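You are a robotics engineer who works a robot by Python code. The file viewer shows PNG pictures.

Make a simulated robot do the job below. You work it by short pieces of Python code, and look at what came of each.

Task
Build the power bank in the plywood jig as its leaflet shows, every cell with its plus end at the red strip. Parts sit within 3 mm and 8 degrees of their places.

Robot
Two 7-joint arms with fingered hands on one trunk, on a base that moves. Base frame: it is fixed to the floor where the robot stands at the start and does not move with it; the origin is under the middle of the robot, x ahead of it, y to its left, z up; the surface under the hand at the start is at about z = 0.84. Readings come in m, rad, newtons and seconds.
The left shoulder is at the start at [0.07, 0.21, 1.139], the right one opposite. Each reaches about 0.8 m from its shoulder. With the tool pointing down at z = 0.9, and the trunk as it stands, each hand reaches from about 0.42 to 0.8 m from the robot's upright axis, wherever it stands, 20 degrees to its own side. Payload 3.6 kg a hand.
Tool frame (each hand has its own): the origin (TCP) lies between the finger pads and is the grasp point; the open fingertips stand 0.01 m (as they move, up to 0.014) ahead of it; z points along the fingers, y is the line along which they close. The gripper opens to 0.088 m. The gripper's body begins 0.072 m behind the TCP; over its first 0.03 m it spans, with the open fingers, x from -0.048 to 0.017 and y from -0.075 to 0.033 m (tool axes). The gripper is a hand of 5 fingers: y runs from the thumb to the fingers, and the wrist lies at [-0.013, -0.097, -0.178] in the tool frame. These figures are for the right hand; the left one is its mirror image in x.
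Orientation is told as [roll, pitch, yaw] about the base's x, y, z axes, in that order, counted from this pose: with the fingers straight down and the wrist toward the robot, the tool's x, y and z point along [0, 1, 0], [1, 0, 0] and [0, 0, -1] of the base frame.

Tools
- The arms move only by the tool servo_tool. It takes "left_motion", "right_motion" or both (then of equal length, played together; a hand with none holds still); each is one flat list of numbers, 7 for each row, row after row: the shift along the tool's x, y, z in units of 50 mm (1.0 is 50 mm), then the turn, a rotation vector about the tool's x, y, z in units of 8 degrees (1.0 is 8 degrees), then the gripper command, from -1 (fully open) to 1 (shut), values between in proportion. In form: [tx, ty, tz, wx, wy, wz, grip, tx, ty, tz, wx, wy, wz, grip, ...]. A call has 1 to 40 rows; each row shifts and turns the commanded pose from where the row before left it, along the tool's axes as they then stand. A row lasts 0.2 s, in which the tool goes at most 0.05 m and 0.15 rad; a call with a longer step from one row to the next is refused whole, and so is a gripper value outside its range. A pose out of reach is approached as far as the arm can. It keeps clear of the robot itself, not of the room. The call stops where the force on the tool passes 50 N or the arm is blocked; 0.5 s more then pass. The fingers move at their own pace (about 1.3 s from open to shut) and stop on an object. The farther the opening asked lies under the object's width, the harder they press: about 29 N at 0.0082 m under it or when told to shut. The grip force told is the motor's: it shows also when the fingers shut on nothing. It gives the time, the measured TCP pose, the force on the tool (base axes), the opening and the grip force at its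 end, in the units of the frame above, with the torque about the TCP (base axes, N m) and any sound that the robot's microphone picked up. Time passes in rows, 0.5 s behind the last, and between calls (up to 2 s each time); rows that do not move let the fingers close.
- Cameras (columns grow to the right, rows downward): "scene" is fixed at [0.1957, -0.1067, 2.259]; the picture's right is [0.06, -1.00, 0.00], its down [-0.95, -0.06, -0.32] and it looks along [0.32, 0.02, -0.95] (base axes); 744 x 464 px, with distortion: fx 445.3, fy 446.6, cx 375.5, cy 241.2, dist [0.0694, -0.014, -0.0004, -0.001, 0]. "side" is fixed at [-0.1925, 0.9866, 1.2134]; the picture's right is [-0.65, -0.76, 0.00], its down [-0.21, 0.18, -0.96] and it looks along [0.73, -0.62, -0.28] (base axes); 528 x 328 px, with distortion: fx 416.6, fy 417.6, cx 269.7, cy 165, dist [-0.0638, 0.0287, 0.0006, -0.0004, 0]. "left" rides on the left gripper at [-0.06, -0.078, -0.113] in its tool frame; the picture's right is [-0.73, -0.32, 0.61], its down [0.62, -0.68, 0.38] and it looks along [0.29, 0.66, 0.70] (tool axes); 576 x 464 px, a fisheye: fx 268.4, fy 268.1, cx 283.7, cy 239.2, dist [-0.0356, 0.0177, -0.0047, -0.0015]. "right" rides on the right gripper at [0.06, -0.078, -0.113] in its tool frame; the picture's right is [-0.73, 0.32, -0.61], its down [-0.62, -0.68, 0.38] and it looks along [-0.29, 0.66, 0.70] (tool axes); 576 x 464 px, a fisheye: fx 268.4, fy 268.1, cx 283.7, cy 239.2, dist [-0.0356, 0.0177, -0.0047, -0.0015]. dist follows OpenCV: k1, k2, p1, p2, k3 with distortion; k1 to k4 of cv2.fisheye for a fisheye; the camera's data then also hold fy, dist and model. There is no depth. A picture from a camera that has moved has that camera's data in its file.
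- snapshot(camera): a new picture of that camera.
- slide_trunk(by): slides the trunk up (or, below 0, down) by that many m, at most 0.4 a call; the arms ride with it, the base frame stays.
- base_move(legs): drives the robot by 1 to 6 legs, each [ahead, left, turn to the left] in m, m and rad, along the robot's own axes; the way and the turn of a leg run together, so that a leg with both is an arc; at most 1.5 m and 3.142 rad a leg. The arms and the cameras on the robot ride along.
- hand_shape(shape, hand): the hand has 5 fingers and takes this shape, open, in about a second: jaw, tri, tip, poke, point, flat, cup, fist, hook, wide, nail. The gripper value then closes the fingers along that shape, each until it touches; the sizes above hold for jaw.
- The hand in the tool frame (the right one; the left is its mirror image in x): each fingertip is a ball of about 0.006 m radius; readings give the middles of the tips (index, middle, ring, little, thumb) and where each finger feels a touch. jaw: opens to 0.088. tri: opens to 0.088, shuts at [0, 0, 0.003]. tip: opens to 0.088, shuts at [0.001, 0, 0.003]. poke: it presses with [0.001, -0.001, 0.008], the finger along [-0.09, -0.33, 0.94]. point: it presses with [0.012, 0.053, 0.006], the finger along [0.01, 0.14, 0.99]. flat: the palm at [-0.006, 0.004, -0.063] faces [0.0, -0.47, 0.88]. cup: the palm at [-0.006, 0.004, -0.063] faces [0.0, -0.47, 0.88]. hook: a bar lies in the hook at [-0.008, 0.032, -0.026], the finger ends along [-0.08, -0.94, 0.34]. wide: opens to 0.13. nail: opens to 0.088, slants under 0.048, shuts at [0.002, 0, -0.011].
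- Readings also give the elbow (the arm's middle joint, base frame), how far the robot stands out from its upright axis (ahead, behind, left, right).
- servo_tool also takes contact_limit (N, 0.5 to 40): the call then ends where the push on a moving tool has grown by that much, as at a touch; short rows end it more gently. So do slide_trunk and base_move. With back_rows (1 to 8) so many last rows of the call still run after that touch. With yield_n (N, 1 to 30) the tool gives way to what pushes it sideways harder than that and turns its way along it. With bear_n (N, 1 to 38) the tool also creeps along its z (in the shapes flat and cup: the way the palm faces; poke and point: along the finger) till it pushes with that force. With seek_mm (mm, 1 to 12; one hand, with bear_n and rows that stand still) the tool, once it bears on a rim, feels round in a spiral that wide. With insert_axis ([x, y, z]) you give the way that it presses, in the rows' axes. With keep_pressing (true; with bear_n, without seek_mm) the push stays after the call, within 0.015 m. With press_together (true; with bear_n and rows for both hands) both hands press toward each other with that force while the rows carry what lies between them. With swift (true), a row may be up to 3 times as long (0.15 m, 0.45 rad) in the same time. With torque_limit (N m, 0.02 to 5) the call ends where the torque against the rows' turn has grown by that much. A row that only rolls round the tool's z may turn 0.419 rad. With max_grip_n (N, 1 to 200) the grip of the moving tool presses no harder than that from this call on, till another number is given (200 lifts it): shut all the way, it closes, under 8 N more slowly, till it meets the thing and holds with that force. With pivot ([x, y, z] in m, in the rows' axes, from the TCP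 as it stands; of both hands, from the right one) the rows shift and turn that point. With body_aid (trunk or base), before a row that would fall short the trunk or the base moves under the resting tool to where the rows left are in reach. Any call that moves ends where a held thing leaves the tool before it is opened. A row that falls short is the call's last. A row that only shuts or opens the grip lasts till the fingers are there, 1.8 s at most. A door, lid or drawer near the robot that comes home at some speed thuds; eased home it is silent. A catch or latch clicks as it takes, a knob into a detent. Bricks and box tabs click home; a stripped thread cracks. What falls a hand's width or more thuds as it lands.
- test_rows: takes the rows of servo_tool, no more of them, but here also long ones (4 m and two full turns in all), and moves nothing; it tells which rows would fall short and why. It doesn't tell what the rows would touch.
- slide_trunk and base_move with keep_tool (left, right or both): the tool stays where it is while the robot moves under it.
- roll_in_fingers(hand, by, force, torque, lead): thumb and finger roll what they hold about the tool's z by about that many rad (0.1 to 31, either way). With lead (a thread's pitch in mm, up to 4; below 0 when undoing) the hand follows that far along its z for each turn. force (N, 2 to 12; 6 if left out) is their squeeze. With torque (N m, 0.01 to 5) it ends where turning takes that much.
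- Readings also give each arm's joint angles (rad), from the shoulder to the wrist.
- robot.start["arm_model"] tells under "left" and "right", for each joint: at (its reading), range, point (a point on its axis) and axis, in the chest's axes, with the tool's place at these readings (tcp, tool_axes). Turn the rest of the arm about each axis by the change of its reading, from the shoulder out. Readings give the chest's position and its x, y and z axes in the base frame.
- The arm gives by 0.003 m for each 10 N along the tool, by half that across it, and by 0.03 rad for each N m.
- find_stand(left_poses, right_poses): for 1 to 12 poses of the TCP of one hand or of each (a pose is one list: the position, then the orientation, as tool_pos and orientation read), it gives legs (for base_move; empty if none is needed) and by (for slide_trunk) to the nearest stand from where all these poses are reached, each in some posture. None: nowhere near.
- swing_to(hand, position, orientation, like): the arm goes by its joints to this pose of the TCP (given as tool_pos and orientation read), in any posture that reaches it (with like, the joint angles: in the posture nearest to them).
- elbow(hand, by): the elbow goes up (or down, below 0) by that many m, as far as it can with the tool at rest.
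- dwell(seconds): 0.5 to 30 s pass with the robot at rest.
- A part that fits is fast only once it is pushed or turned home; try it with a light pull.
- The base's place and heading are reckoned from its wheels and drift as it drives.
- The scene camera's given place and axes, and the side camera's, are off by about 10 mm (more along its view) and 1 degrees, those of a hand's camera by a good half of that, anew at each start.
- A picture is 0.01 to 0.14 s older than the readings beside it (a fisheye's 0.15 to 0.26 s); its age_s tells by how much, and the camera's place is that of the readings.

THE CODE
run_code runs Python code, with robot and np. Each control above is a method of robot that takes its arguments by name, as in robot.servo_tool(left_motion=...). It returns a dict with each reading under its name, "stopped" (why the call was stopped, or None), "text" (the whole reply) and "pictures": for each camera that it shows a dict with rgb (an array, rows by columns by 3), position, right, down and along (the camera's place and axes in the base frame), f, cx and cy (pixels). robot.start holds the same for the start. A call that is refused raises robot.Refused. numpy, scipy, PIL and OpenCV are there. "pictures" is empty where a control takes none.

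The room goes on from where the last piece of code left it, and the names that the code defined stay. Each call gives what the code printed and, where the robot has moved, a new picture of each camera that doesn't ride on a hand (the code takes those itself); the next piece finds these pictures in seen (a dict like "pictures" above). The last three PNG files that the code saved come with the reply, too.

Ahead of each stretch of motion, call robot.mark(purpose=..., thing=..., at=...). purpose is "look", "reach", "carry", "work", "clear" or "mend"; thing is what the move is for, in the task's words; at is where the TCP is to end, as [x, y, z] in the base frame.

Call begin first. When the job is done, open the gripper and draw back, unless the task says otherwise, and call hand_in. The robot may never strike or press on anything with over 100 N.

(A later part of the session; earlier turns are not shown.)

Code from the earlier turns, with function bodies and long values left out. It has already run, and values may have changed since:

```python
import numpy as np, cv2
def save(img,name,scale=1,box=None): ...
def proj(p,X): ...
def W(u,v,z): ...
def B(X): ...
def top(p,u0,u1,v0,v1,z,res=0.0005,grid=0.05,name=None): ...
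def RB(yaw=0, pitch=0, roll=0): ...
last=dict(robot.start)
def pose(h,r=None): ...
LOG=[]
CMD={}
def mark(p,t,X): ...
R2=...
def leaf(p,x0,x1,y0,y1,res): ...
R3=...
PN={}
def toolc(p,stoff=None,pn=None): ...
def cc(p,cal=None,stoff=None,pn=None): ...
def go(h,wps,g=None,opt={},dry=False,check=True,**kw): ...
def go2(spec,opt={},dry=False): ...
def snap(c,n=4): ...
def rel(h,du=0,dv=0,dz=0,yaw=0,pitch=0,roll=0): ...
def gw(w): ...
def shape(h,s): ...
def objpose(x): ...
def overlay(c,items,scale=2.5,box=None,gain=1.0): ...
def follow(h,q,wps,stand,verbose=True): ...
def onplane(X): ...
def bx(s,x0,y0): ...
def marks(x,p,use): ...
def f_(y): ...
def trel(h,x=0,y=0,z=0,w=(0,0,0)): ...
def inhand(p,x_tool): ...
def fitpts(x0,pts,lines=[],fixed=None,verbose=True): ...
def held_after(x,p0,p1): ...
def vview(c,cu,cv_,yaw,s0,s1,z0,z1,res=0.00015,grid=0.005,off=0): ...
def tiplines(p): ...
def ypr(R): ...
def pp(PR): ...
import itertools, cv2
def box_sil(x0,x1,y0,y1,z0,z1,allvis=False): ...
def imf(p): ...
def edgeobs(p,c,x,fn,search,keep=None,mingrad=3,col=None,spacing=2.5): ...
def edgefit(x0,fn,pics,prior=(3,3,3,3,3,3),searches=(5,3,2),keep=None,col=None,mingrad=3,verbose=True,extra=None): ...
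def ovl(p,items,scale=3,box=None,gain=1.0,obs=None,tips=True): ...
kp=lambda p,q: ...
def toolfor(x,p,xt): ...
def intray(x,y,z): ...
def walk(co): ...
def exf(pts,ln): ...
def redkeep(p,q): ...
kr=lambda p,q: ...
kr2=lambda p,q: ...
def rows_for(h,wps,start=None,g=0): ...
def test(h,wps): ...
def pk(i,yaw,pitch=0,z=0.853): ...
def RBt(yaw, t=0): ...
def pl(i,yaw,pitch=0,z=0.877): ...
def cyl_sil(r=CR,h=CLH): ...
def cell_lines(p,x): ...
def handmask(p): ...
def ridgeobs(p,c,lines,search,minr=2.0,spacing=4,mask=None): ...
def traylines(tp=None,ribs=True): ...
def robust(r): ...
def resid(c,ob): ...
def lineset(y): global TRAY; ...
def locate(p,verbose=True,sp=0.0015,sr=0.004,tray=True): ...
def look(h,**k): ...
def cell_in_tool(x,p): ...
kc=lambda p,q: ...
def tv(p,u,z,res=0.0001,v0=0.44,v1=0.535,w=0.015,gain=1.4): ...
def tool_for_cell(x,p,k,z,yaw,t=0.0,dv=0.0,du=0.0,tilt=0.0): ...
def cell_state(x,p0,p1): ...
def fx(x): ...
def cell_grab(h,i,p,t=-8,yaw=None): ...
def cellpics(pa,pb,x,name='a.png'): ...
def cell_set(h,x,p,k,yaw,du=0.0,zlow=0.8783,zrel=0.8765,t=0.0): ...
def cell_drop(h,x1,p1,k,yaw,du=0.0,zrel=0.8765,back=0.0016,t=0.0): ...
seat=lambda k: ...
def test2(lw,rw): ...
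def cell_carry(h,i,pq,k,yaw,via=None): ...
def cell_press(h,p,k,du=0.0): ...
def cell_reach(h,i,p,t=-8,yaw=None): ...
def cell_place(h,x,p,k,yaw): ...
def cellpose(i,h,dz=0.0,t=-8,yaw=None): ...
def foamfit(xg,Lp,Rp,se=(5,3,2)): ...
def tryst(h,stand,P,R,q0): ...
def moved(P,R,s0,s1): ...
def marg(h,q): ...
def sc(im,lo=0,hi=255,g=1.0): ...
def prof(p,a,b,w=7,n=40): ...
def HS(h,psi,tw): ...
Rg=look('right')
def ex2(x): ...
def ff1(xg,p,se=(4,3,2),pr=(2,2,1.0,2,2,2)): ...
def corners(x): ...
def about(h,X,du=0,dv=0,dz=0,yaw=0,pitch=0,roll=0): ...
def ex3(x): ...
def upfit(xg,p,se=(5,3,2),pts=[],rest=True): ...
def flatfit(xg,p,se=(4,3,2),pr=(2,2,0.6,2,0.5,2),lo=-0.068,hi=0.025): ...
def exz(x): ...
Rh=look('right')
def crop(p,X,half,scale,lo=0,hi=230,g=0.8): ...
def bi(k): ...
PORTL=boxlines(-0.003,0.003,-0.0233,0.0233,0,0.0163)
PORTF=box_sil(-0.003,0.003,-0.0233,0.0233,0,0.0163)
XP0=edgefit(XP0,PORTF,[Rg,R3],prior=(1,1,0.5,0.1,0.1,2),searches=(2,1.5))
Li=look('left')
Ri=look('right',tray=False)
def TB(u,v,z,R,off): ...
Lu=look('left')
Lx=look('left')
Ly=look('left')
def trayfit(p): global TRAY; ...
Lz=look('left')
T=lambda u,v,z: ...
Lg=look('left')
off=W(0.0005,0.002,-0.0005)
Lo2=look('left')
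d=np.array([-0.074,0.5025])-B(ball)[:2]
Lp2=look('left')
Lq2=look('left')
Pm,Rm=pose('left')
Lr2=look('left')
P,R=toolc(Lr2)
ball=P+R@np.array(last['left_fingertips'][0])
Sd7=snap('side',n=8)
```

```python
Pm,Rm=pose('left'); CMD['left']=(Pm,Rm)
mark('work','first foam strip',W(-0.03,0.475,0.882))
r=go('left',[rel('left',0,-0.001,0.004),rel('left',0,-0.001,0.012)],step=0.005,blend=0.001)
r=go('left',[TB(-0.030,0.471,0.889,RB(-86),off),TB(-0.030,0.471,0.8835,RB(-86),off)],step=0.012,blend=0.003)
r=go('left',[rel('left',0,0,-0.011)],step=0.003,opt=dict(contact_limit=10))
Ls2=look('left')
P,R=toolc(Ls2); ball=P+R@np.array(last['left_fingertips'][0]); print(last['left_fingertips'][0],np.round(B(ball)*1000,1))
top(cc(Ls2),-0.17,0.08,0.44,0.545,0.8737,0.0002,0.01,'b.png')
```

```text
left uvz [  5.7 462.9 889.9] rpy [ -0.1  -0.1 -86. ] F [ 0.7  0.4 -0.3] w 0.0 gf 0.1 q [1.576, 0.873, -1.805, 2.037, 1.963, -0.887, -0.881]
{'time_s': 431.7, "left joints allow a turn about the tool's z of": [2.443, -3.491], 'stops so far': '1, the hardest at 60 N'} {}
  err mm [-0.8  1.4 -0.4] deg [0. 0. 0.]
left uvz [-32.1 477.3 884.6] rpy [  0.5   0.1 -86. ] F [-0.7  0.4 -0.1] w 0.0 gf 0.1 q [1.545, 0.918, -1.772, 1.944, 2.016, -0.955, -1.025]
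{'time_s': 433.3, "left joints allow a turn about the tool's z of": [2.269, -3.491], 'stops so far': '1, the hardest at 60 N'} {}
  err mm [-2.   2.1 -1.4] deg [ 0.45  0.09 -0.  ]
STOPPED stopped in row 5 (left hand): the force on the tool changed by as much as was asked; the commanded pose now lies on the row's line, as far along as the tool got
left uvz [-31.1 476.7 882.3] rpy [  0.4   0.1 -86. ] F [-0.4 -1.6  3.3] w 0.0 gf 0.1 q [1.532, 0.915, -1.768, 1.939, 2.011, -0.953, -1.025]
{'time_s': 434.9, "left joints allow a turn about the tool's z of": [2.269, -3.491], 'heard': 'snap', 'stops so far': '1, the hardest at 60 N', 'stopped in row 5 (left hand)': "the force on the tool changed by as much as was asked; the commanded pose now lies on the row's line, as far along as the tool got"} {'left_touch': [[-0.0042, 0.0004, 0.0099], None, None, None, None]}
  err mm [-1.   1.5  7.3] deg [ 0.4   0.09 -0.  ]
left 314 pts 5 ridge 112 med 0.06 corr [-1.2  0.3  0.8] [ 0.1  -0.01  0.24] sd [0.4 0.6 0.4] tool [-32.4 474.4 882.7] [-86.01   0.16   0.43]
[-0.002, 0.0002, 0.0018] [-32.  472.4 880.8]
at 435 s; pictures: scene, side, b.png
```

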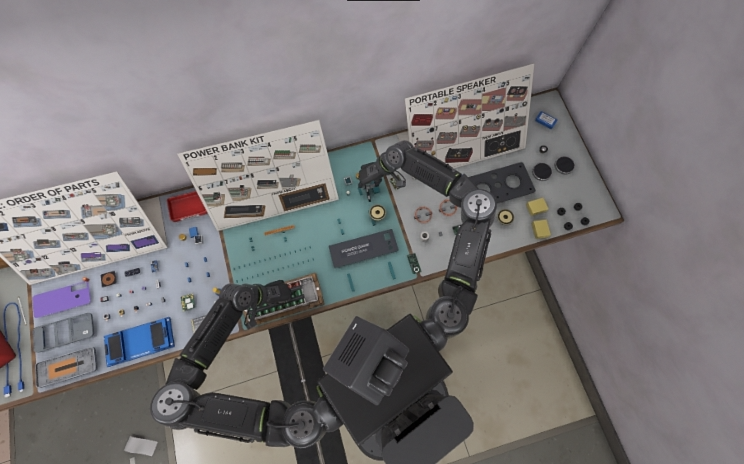

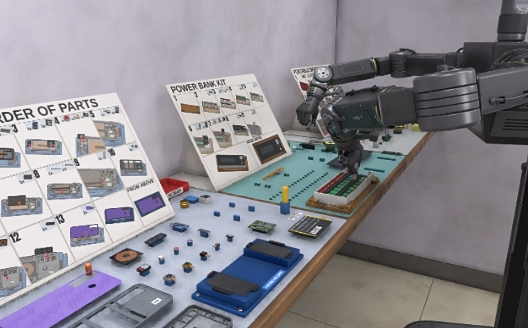

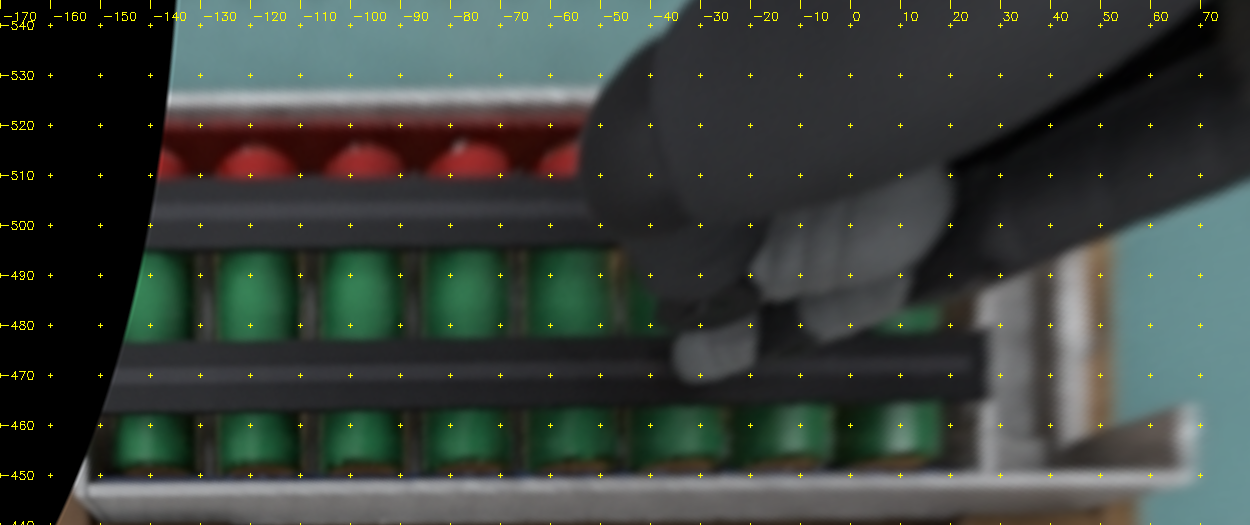

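```python
for p in (Lx,Ly): locate(p,verbose=False)
ps_=[Li,Lu,Lx,Lg,Lz,Rh]
for p in ps_: print(p['id'],np.round(B(cc(p)['position'])*1000))
ims=[sc(top(cc(p),0.02,0.08,0.44,0.535,0.8565,0.00014,0.01),20,220,0.9) for p in ps_]
save(np.hstack(ims[:3]),'a.png'); save(np.hstack(ims[3:]),'b.png')
```

```text
265 [  56.  458. 1016.]
281 [  40.  400. 1005.]
287 [  -6.  408. 1006.]
298 [ -42.  470. 1005.]
290 [ 89. 390. 981.]
262 [ -93.  434. 1015.]
at 435 s; pictures: a.png, b.png
```

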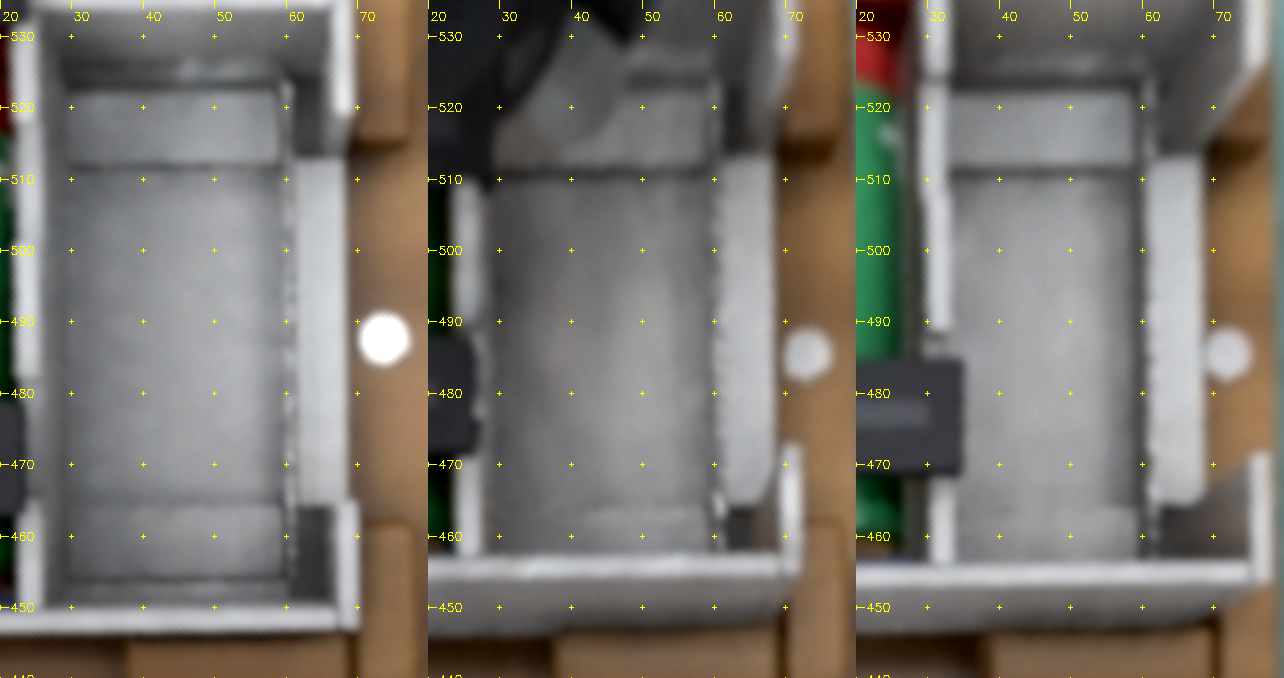

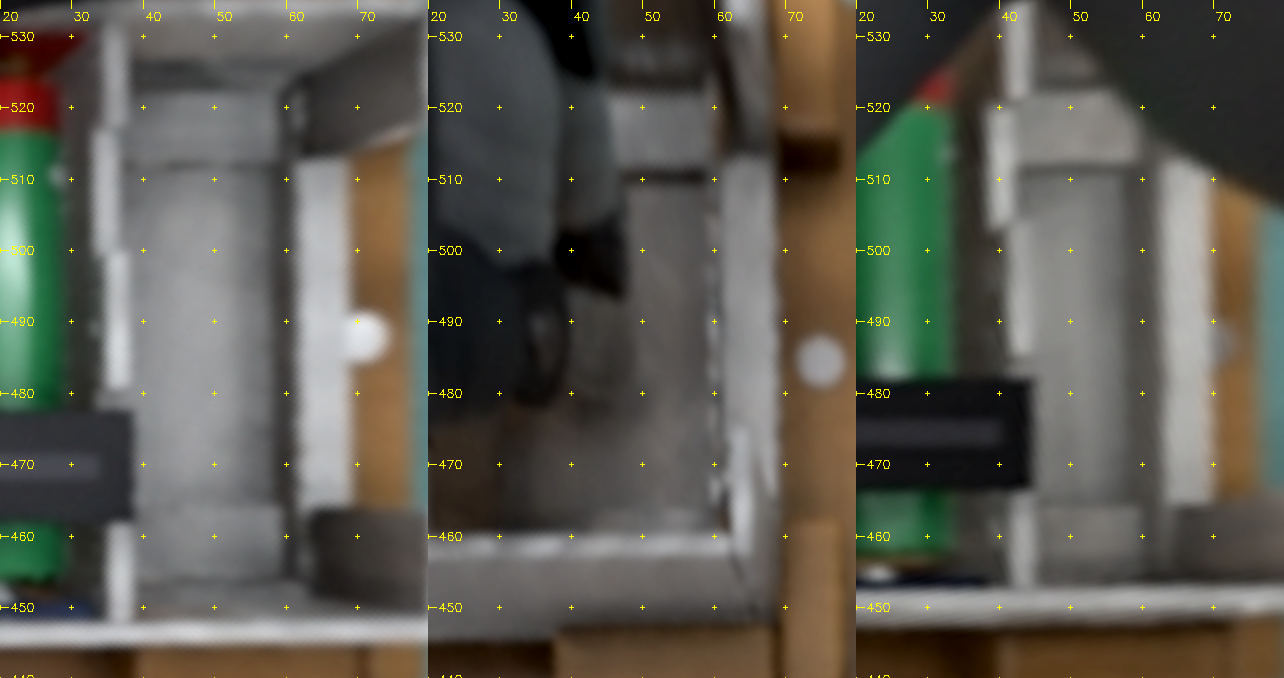

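```python
X=W(0.047,0.488,0.858)
save(crop(Li,X,75,8,30,220,1.0)[0],'a.png')
save(crop(Lx,X,65,9,30,220,1.0)[0],'b.png')
save(crop(Lg,X,75,8,30,220,1.0)[0],'c.png')
print([crop(p,X,h,1)[1] for p,h in ((Li,75),(Lx,65),(Lg,75))])
```

```text
[(np.int64(346), np.int64(248), np.int64(496), np.int64(398)), (np.int64(364), np.int64(131), np.int64(494), np.int64(261)), (np.int64(292), np.int64(163), np.int64(442), np.int64(313))]
at 435 s; pictures: a.png, b.png, c.png
```

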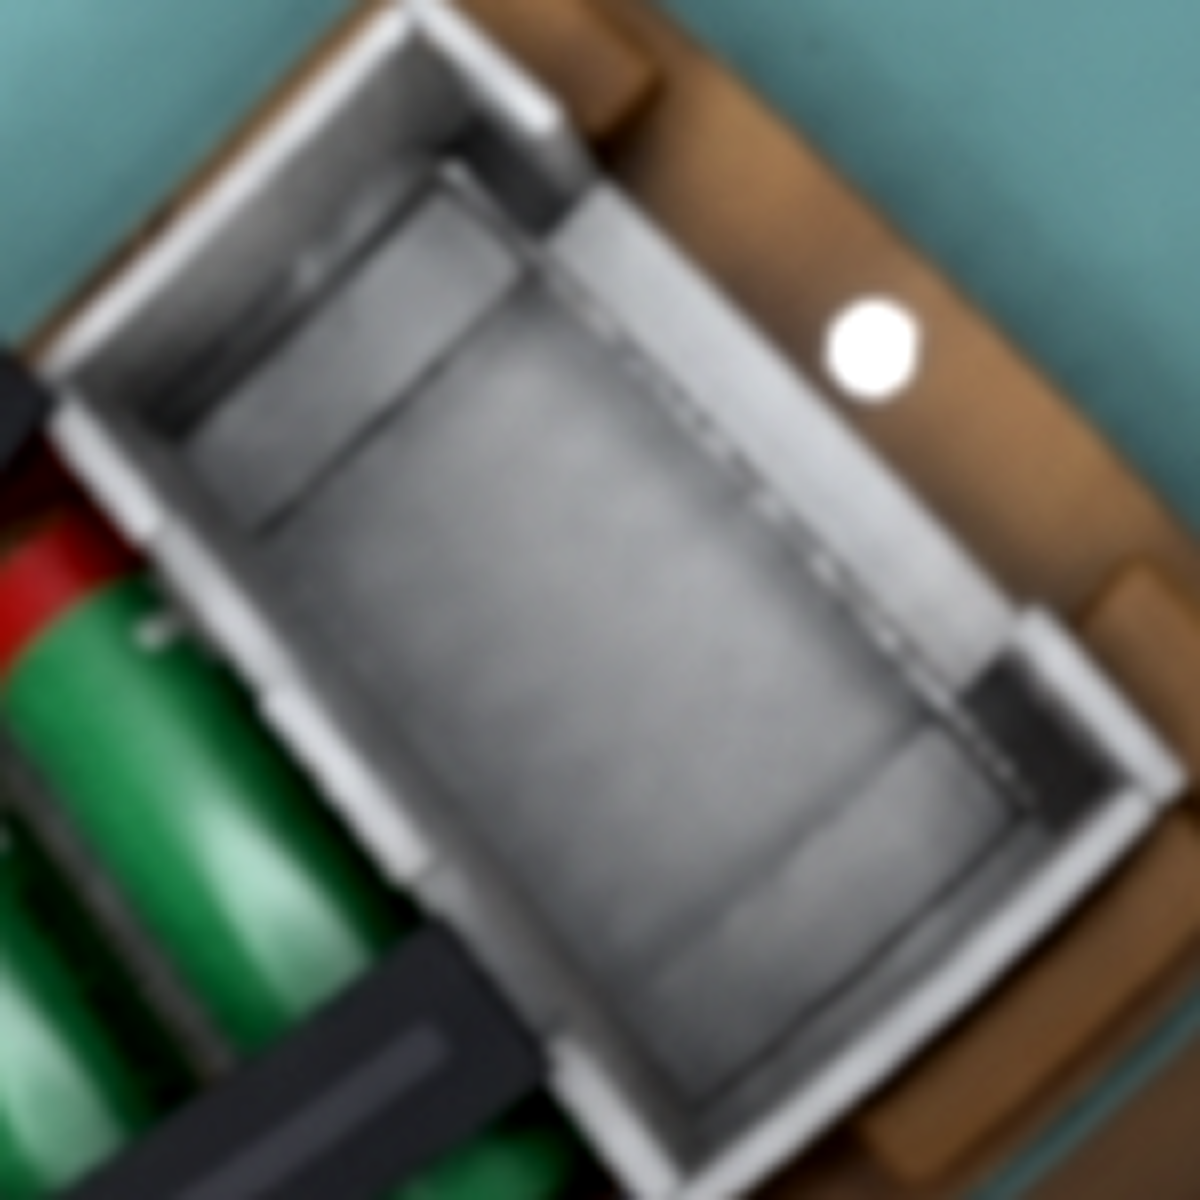

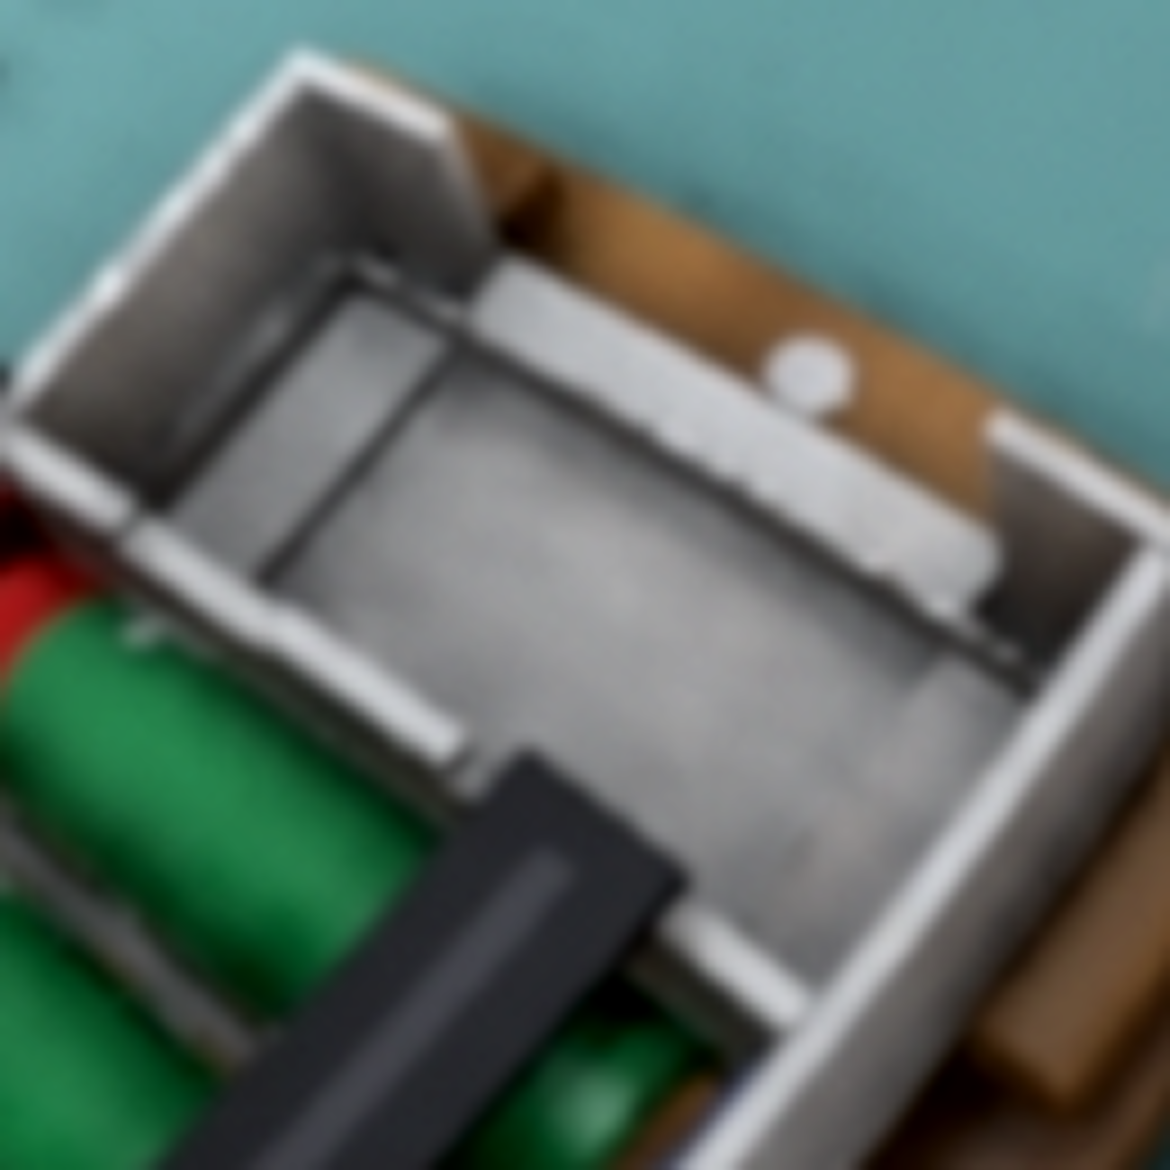

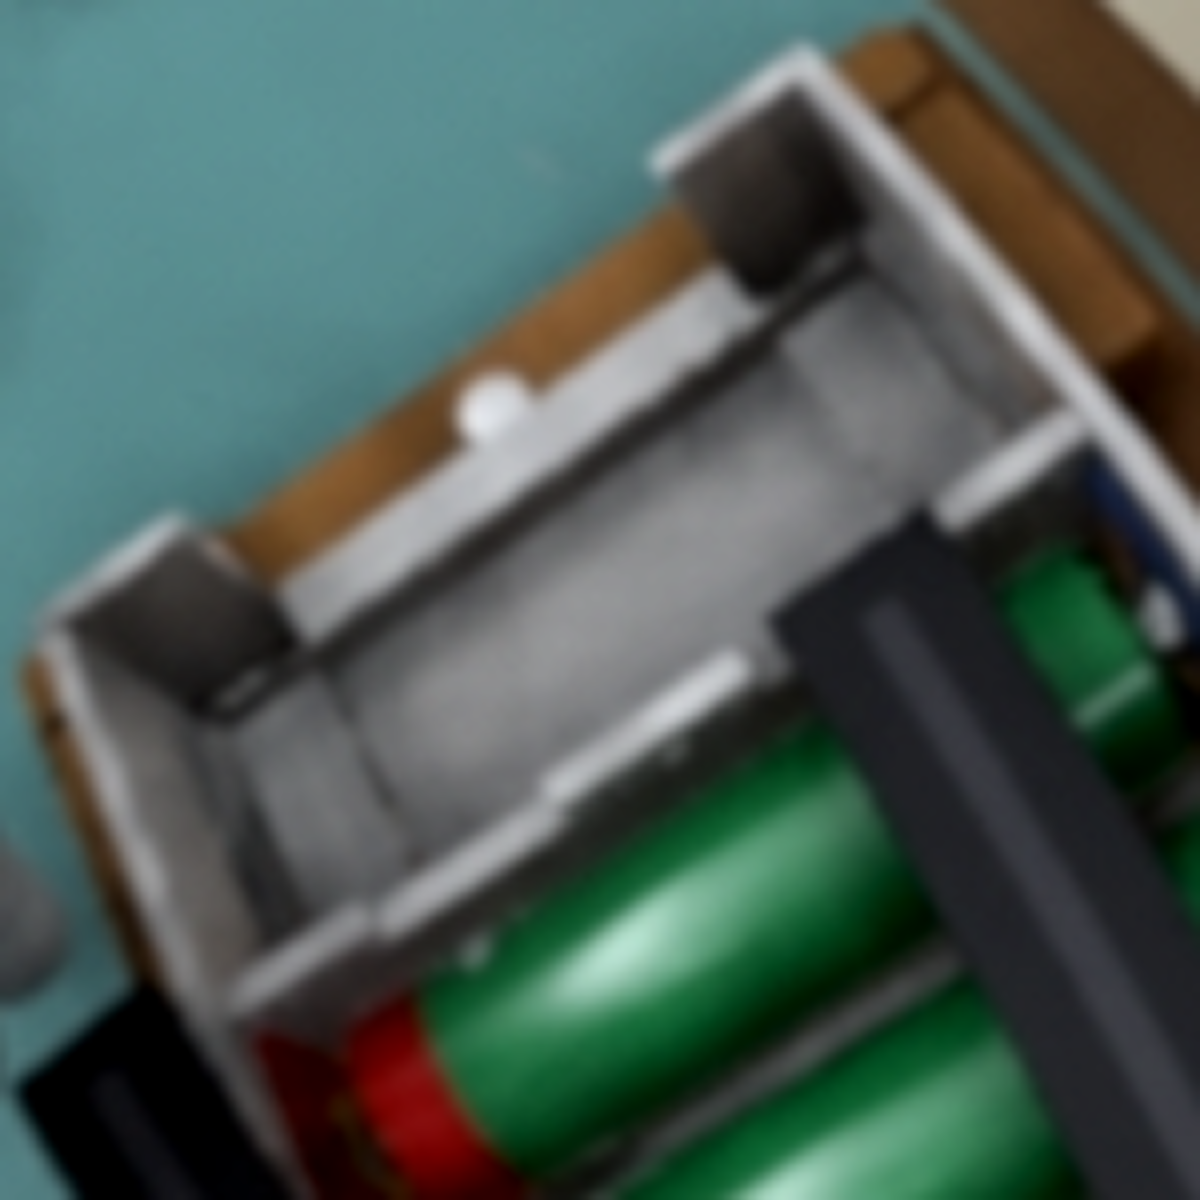

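```python
X=W(0.400,0.480,0.845)
c=[]
for p in LOG:
    if p.get('cam') in('left','right'):
        C=cc(p); d=X-C['position']; ang=np.degrees(np.arccos(d@C['along']/np.linalg.norm(d)))
        if ang<62 and np.linalg.norm(d)<0.45:
            uv=np.ravel(proj(C,X))
            if 5<uv[0]<570 and 5<uv[1]<460: c.append((np.linalg.norm(d),p['id'],p['cam'],np.round(uv),np.round(B(C['position'])*1000),p['id'] in PN))
c.sort(key=lambda t:t[0])
for t in c[:25]: print(t)
```

```text
(np.float64(0.21053317225149257), 152, 'right', array([133., 404.]), array([ 368.,  448., 1051.]), True)
(np.float64(0.21059983358662987), 201, 'right', array([133., 404.]), array([ 368.,  448., 1051.]), True)
(np.float64(0.21062625635092896), 174, 'right', array([133., 403.]), array([ 369.,  448., 1051.]), True)
(np.float64(0.21064366917280436), 170, 'right', array([133., 403.]), array([ 369.,  448., 1051.]), True)
(np.float64(0.21066554606726667), 198, 'right', array([133., 404.]), array([ 368.,  448., 1051.]), True)
(np.float64(0.21066858211964357), 135, 'right', array([133., 403.]), array([ 369.,  449., 1051.]), True)
(np.float64(0.2106764126832372), 195, 'right', array([133., 404.]), array([ 368.,  448., 1051.]), True)
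(np.float64(0.21069204974194294), 132, 'right', array([133., 404.]), array([ 368.,  448., 1051.]), True)
(np.float64(0.21075152430004612), 179, 'right', array([133., 404.]), array([ 368.,  449., 1051.]), True)
(np.float64(0.21079380024831423), 183, 'right', array([133., 403.]), array([ 369.,  449., 1051.]), True)
(np.float64(0.21085546260472407), 156, 'right', array([133., 404.]), array([ 368.,  448., 1051.]), True)
(np.float64(0.21086213491865316), 165, 'right', array([133., 404.]), array([ 368.,  448., 1051.]), True)
(np.float64(0.21086476604180068), 129, 'right', array([133., 404.]), array([ 368.,  448., 1051.]), True)
(np.float64(0.21087923351785728), 147, 'right', array([133., 404.]), array([ 368.,  448., 1051.]), True)
(np.float64(0.21091960015846906), 138, 'right', array([133., 404.]), array([ 368.,  448., 1051.]), True)
(np.float64(0.21092517148655512), 143, 'right', array([133., 404.]), array([ 368.,  448., 1051.]), True)
(np.float64(0.21096638508374455), 193, 'right', array([133., 404.]), array([ 368.,  448., 1051.]), True)
(np.float64(0.21098340770386279), 191, 'right', array([133., 404.]), array([ 368.,  448., 1051.]), True)
(np.float64(0.21108235491471522), 161, 'right', array([133., 404.]), array([ 368.,  448., 1051.]), True)
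(np.float64(0.4019643655671961), 281, 'left', array([428.,  19.]), array([  40.,  400., 1005.]), True)
(np.float64(0.40212141354982256), 283, 'left', array([428.,  14.]), array([ 36., 400., 997.]), True)
(np.float64(0.4039535037439272), 285, 'left', array([429.,  13.]), array([ 34., 401., 997.]), True)
at 435 s; pictures: none, as the robot has not moved
```

```python
ids=[t[1] for t in c if t[2]=='right']
acc=np.mean([top(cc(LOG[i]),0.37,0.43,0.435,0.525,0.846,0.0001,0).astype(float) for i in ids],0)
g=top(cc(LOG[129]),0.37,0.43,0.435,0.525,0.846,0.0001,0.01)
sh=acc+1.2*(acc-cv2.GaussianBlur(acc,(0,0),8))
save(np.hstack([sc(np.clip(sh,0,255).astype(np.uint8),0,200,0.7),sc(g,0,200,0.7)]),'a.png')
save(LOG[129]['rgb'],'b.png',2)
ps=snap('scene',8); save(crop(ps,X,16,28,0,200,0.7)[0],'c.png')
```

```text
at 435 s; pictures: a.png, b.png, c.png
```

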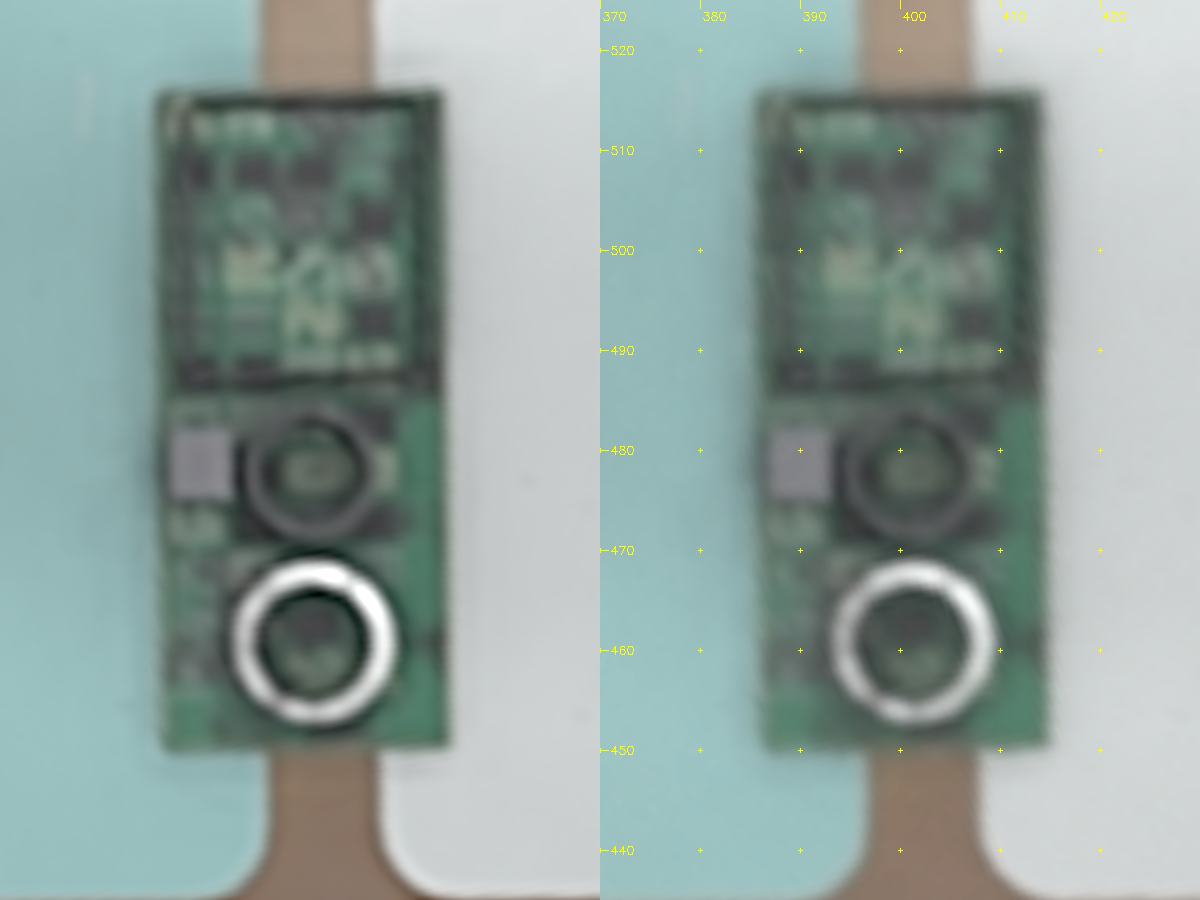

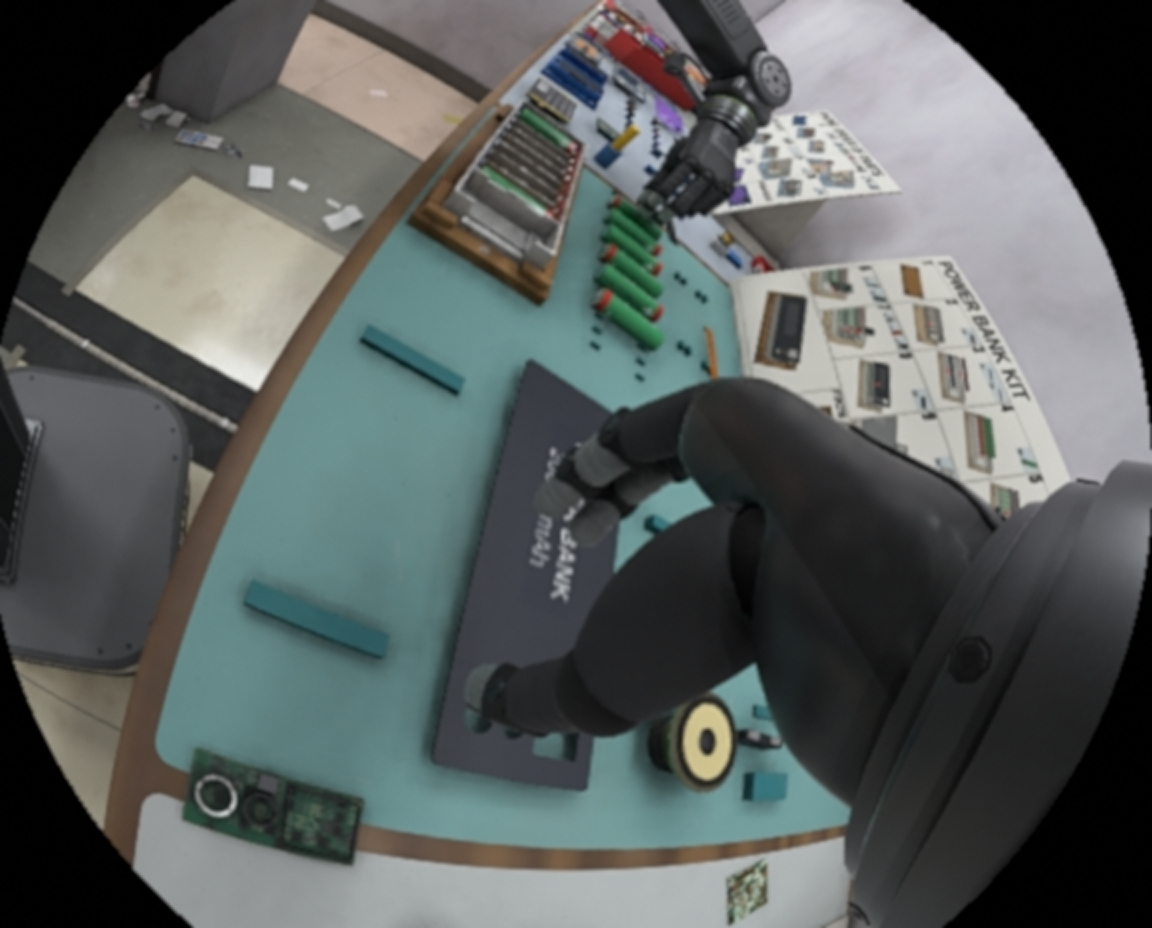

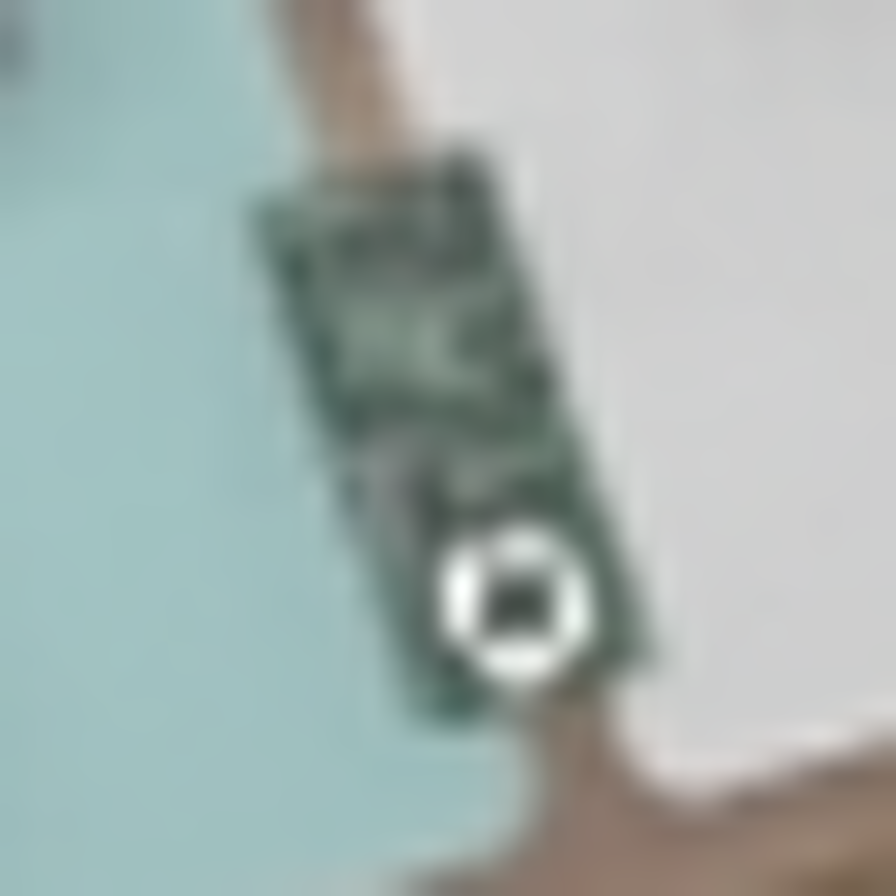

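```python
mark('reach','port block',W(0.322,0.761,0.858))
r=shape('right','tri')
CMD['left']=pose('left'); CMD['right']=pose('right')
Ri2=look('right',tray=False)
XP1=edgefit(XP0,PORTF,[Rg,Ri,Ri2],prior=(1,1,0.5,0.1,0.1,2),searches=(2,1.5))
Pc,Rc=toolc(Ri2); offR=CMD['right'][0]-Pc; print(B(offR)*1000)
spec={'left':dict(wps=[rel('left',0,0,0.012),rel('left',-0.01,0.003,0.035),(W(-0.125,0.50,0.928),RB(-75))],blend=0.008),
      'right':dict(wps=[(W(XP1[0],XP1[1]-0.001,0.876)+offR,RB(81.2))],g=gw(0.017),gspan=(0,0.7),step=0.004)}
r=go2(spec)
Rj=look('right',tray=False); print(r['right_fingertips'])
save(ovl(Rj,[(objpose(XP1),PORTL,(0,255,0))],4,(160,160,440,400),1.2),'a.png')
```

```text
right uvz [327.3 762.3 906.9] rpy [-0.1 -0.2 81.8] F [0.6 0.4 0.2] w 0.0811 gf 0.1 q [1.587, 1.044, -1.765, 1.332, 2.171, -0.991, -1.026]
{'time_s': 435.8, 'stops so far': '1, the hardest at 60 N'} {'left_touch': [[-0.0044, 0.0022, 0.0087], None, None, None, None]}
  tips [[0.0068, 0.0473, 0.0028], [-0.0074, 0.0466, 0.0043], [-0.0211, -0.0062, -0.0471], [-0.0297, -0.0072, -0.0534], [0.0013, -0.0478, 0.002]]
right 316 pts 65 ridge 0 med None corr [ 0.1  0.7 -1. ] [-0.09  0.04  0.24] sd [0.2 0.1 0.2] tool [326.4 758.8 906.6] [81.93 -0.07 -0.01]
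fit [322.59 761.01 841.44   0.01  -0.04  -3.98] sd [0.12 0.19 0.29 0.1  0.1  0.32] n [32, 55, 55] med 0.42
[0.86966863 3.56601589 0.34226404]
left uvz [-124.   498.2  926.9] rpy [ -0.3  -0.1 -75.5] F [-0.5 -0.5 -0.7] w 0.0 gf 0.1 q [1.553, 1.047, -1.667, 1.766, 2.11, -1.11, -1.093]
right uvz [323.3 762.6 874. ] rpy [ 0.1 -0.1 81.4] F [ 0.5 -0.6  0. ] w 0.018 gf 0.0 q [1.501, 1.014, -1.758, 1.297, 2.178, -0.927, -1.066]
{'time_s': 438.2, "left joints allow a turn about the tool's z of": [1.047, -3.491], "right joints allow a turn about the tool's z of": [2.793, -0.524], 'stops so far': '1, the hardest at 60 N'} {}
   left err mm [ 1.  -1.8 -1.1] deg [-0.25 -0.18 -0.46]
   right err mm [-0.1 -1.  -2.3] deg [-0.05  0.07  0.16]
right 317 pts 66 ridge 0 med None corr [ 1.  -0.7  1.3] [ 0.06 -0.05  0.2 ] sd [0.2 0.2 0.2] tool [322.2 759.9 876.3] [81.4  -0.04  0.11]
[[0.0072, 0.0143, 0.0037], [-0.008, 0.0141, 0.0021], [-0.0211, -0.0062, -0.0471], [-0.0307, -0.007, -0.0524], [0.0004, -0.0146, 0.0022]]
at 438 s; pictures: scene, side, a.png
```

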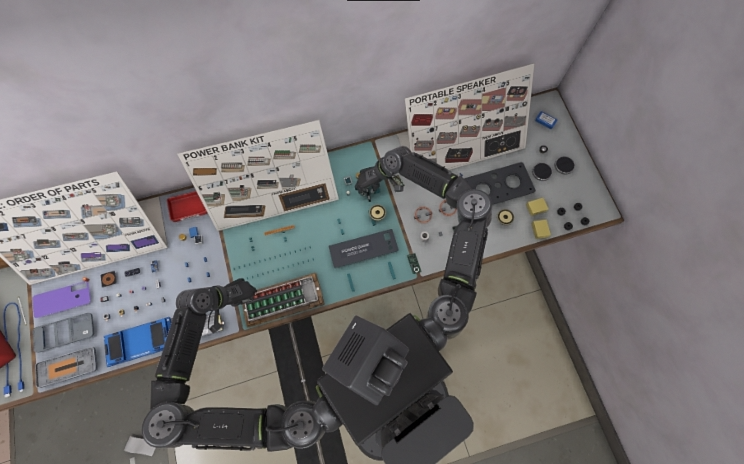

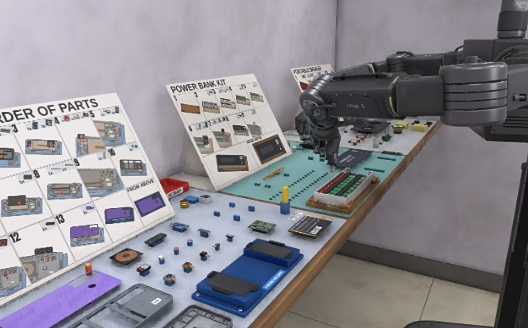

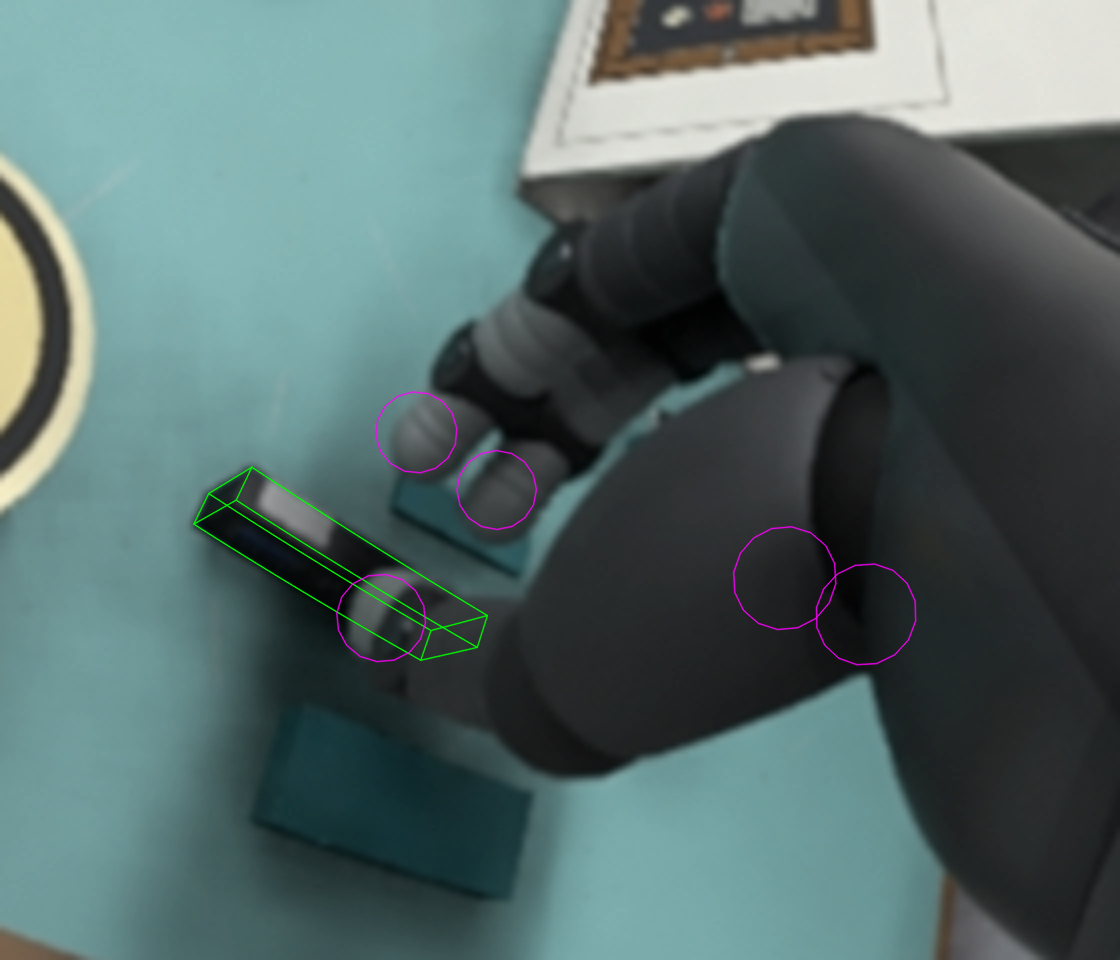

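```python
X=W(0.322,0.761,0.85)
save(np.hstack([cv2.resize(crop(p,X,h,1,0,70,0.8)[0],(640,640),interpolation=cv2.INTER_CUBIC) for p,h in((Rj,45),(Ri2,38),(R3,30))]),'a.png')
im=leaf(cc(R2),0.13,0.19,0.0,0.07,0.0001); im2=leaf(cc(R2),0.11,0.17,0.09,0.16,0.0001)
save(sc(np.hstack([im,im2]),10,160,0.8),'b.png')
```

```text
at 438 s; pictures: a.png, b.png
```

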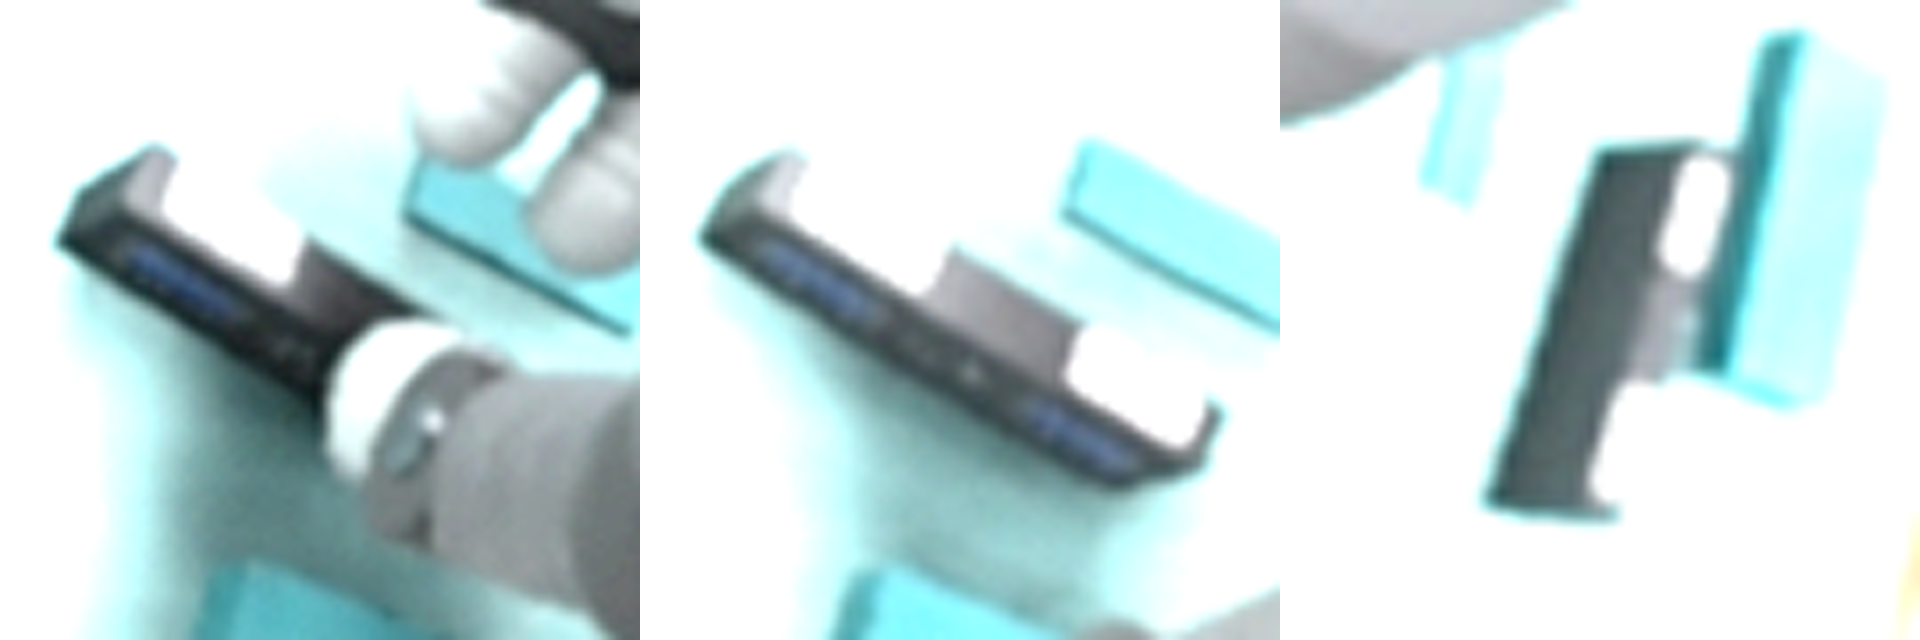

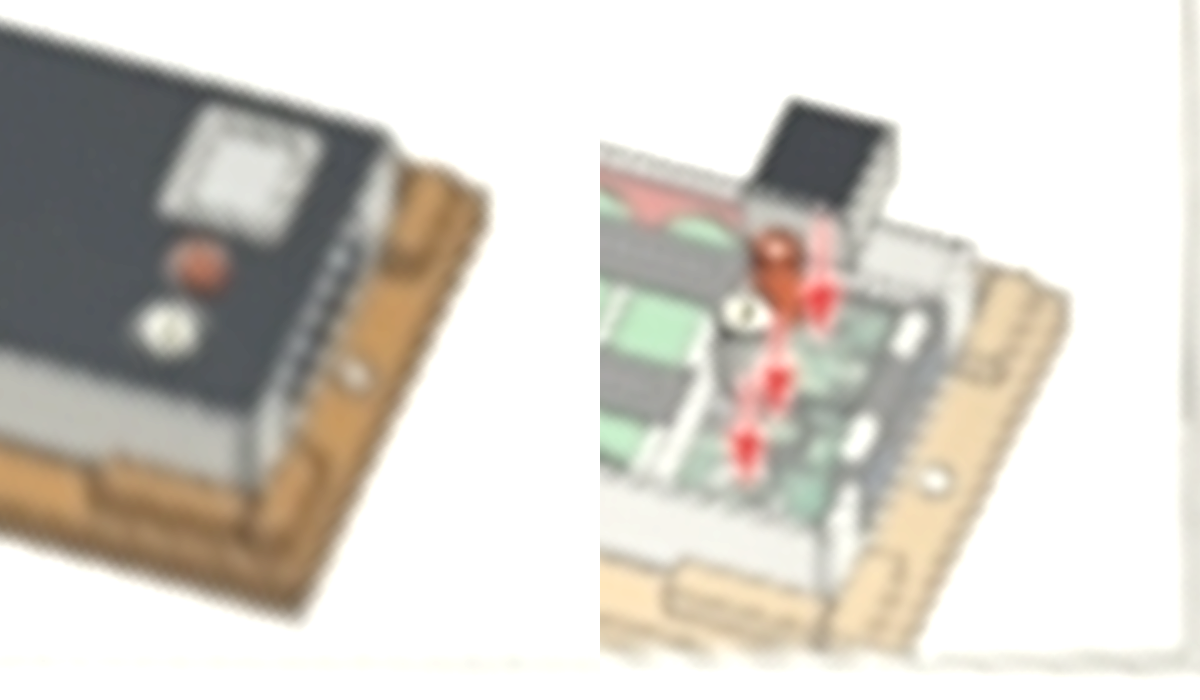

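```python
CMD['right']=pose('right')
r=go('right',[rel('right',0.0002,0.0008,-0.0185,yaw=-0.6)],step=0.006)
Rk=look('right',tray=False)
save(ovl(Rk,[(objpose(XP1),PORTL,(0,255,0))],6,(190,230,370,370),1.5),'a.png')
```

```text
right uvz [323.2 764.3 856.2] rpy [ 0.1  0.1 80.8] F [-0.2 -0.2  0.3] w 0.0185 gf 0.0 q [1.457, 1.0, -1.749, 1.271, 2.182, -0.899, -1.089]
{'time_s': 439.9, "right joints allow a turn about the tool's z of": [0.524, -0.698], 'stops so far': '1, the hardest at 60 N'} {}
  err mm [-0.3  0.8  0.7] deg [-0.02 -0.11  0.08]
right 318 pts 60 ridge 0 med None corr [-0.1  0.8 -0. ] [-0.04  0.02  0.27] sd [0.2 0.2 0.2] tool [322.  761.5 858. ] [80.94  0.03  0.16]
at 440 s; pictures: scene, side, a.png
```

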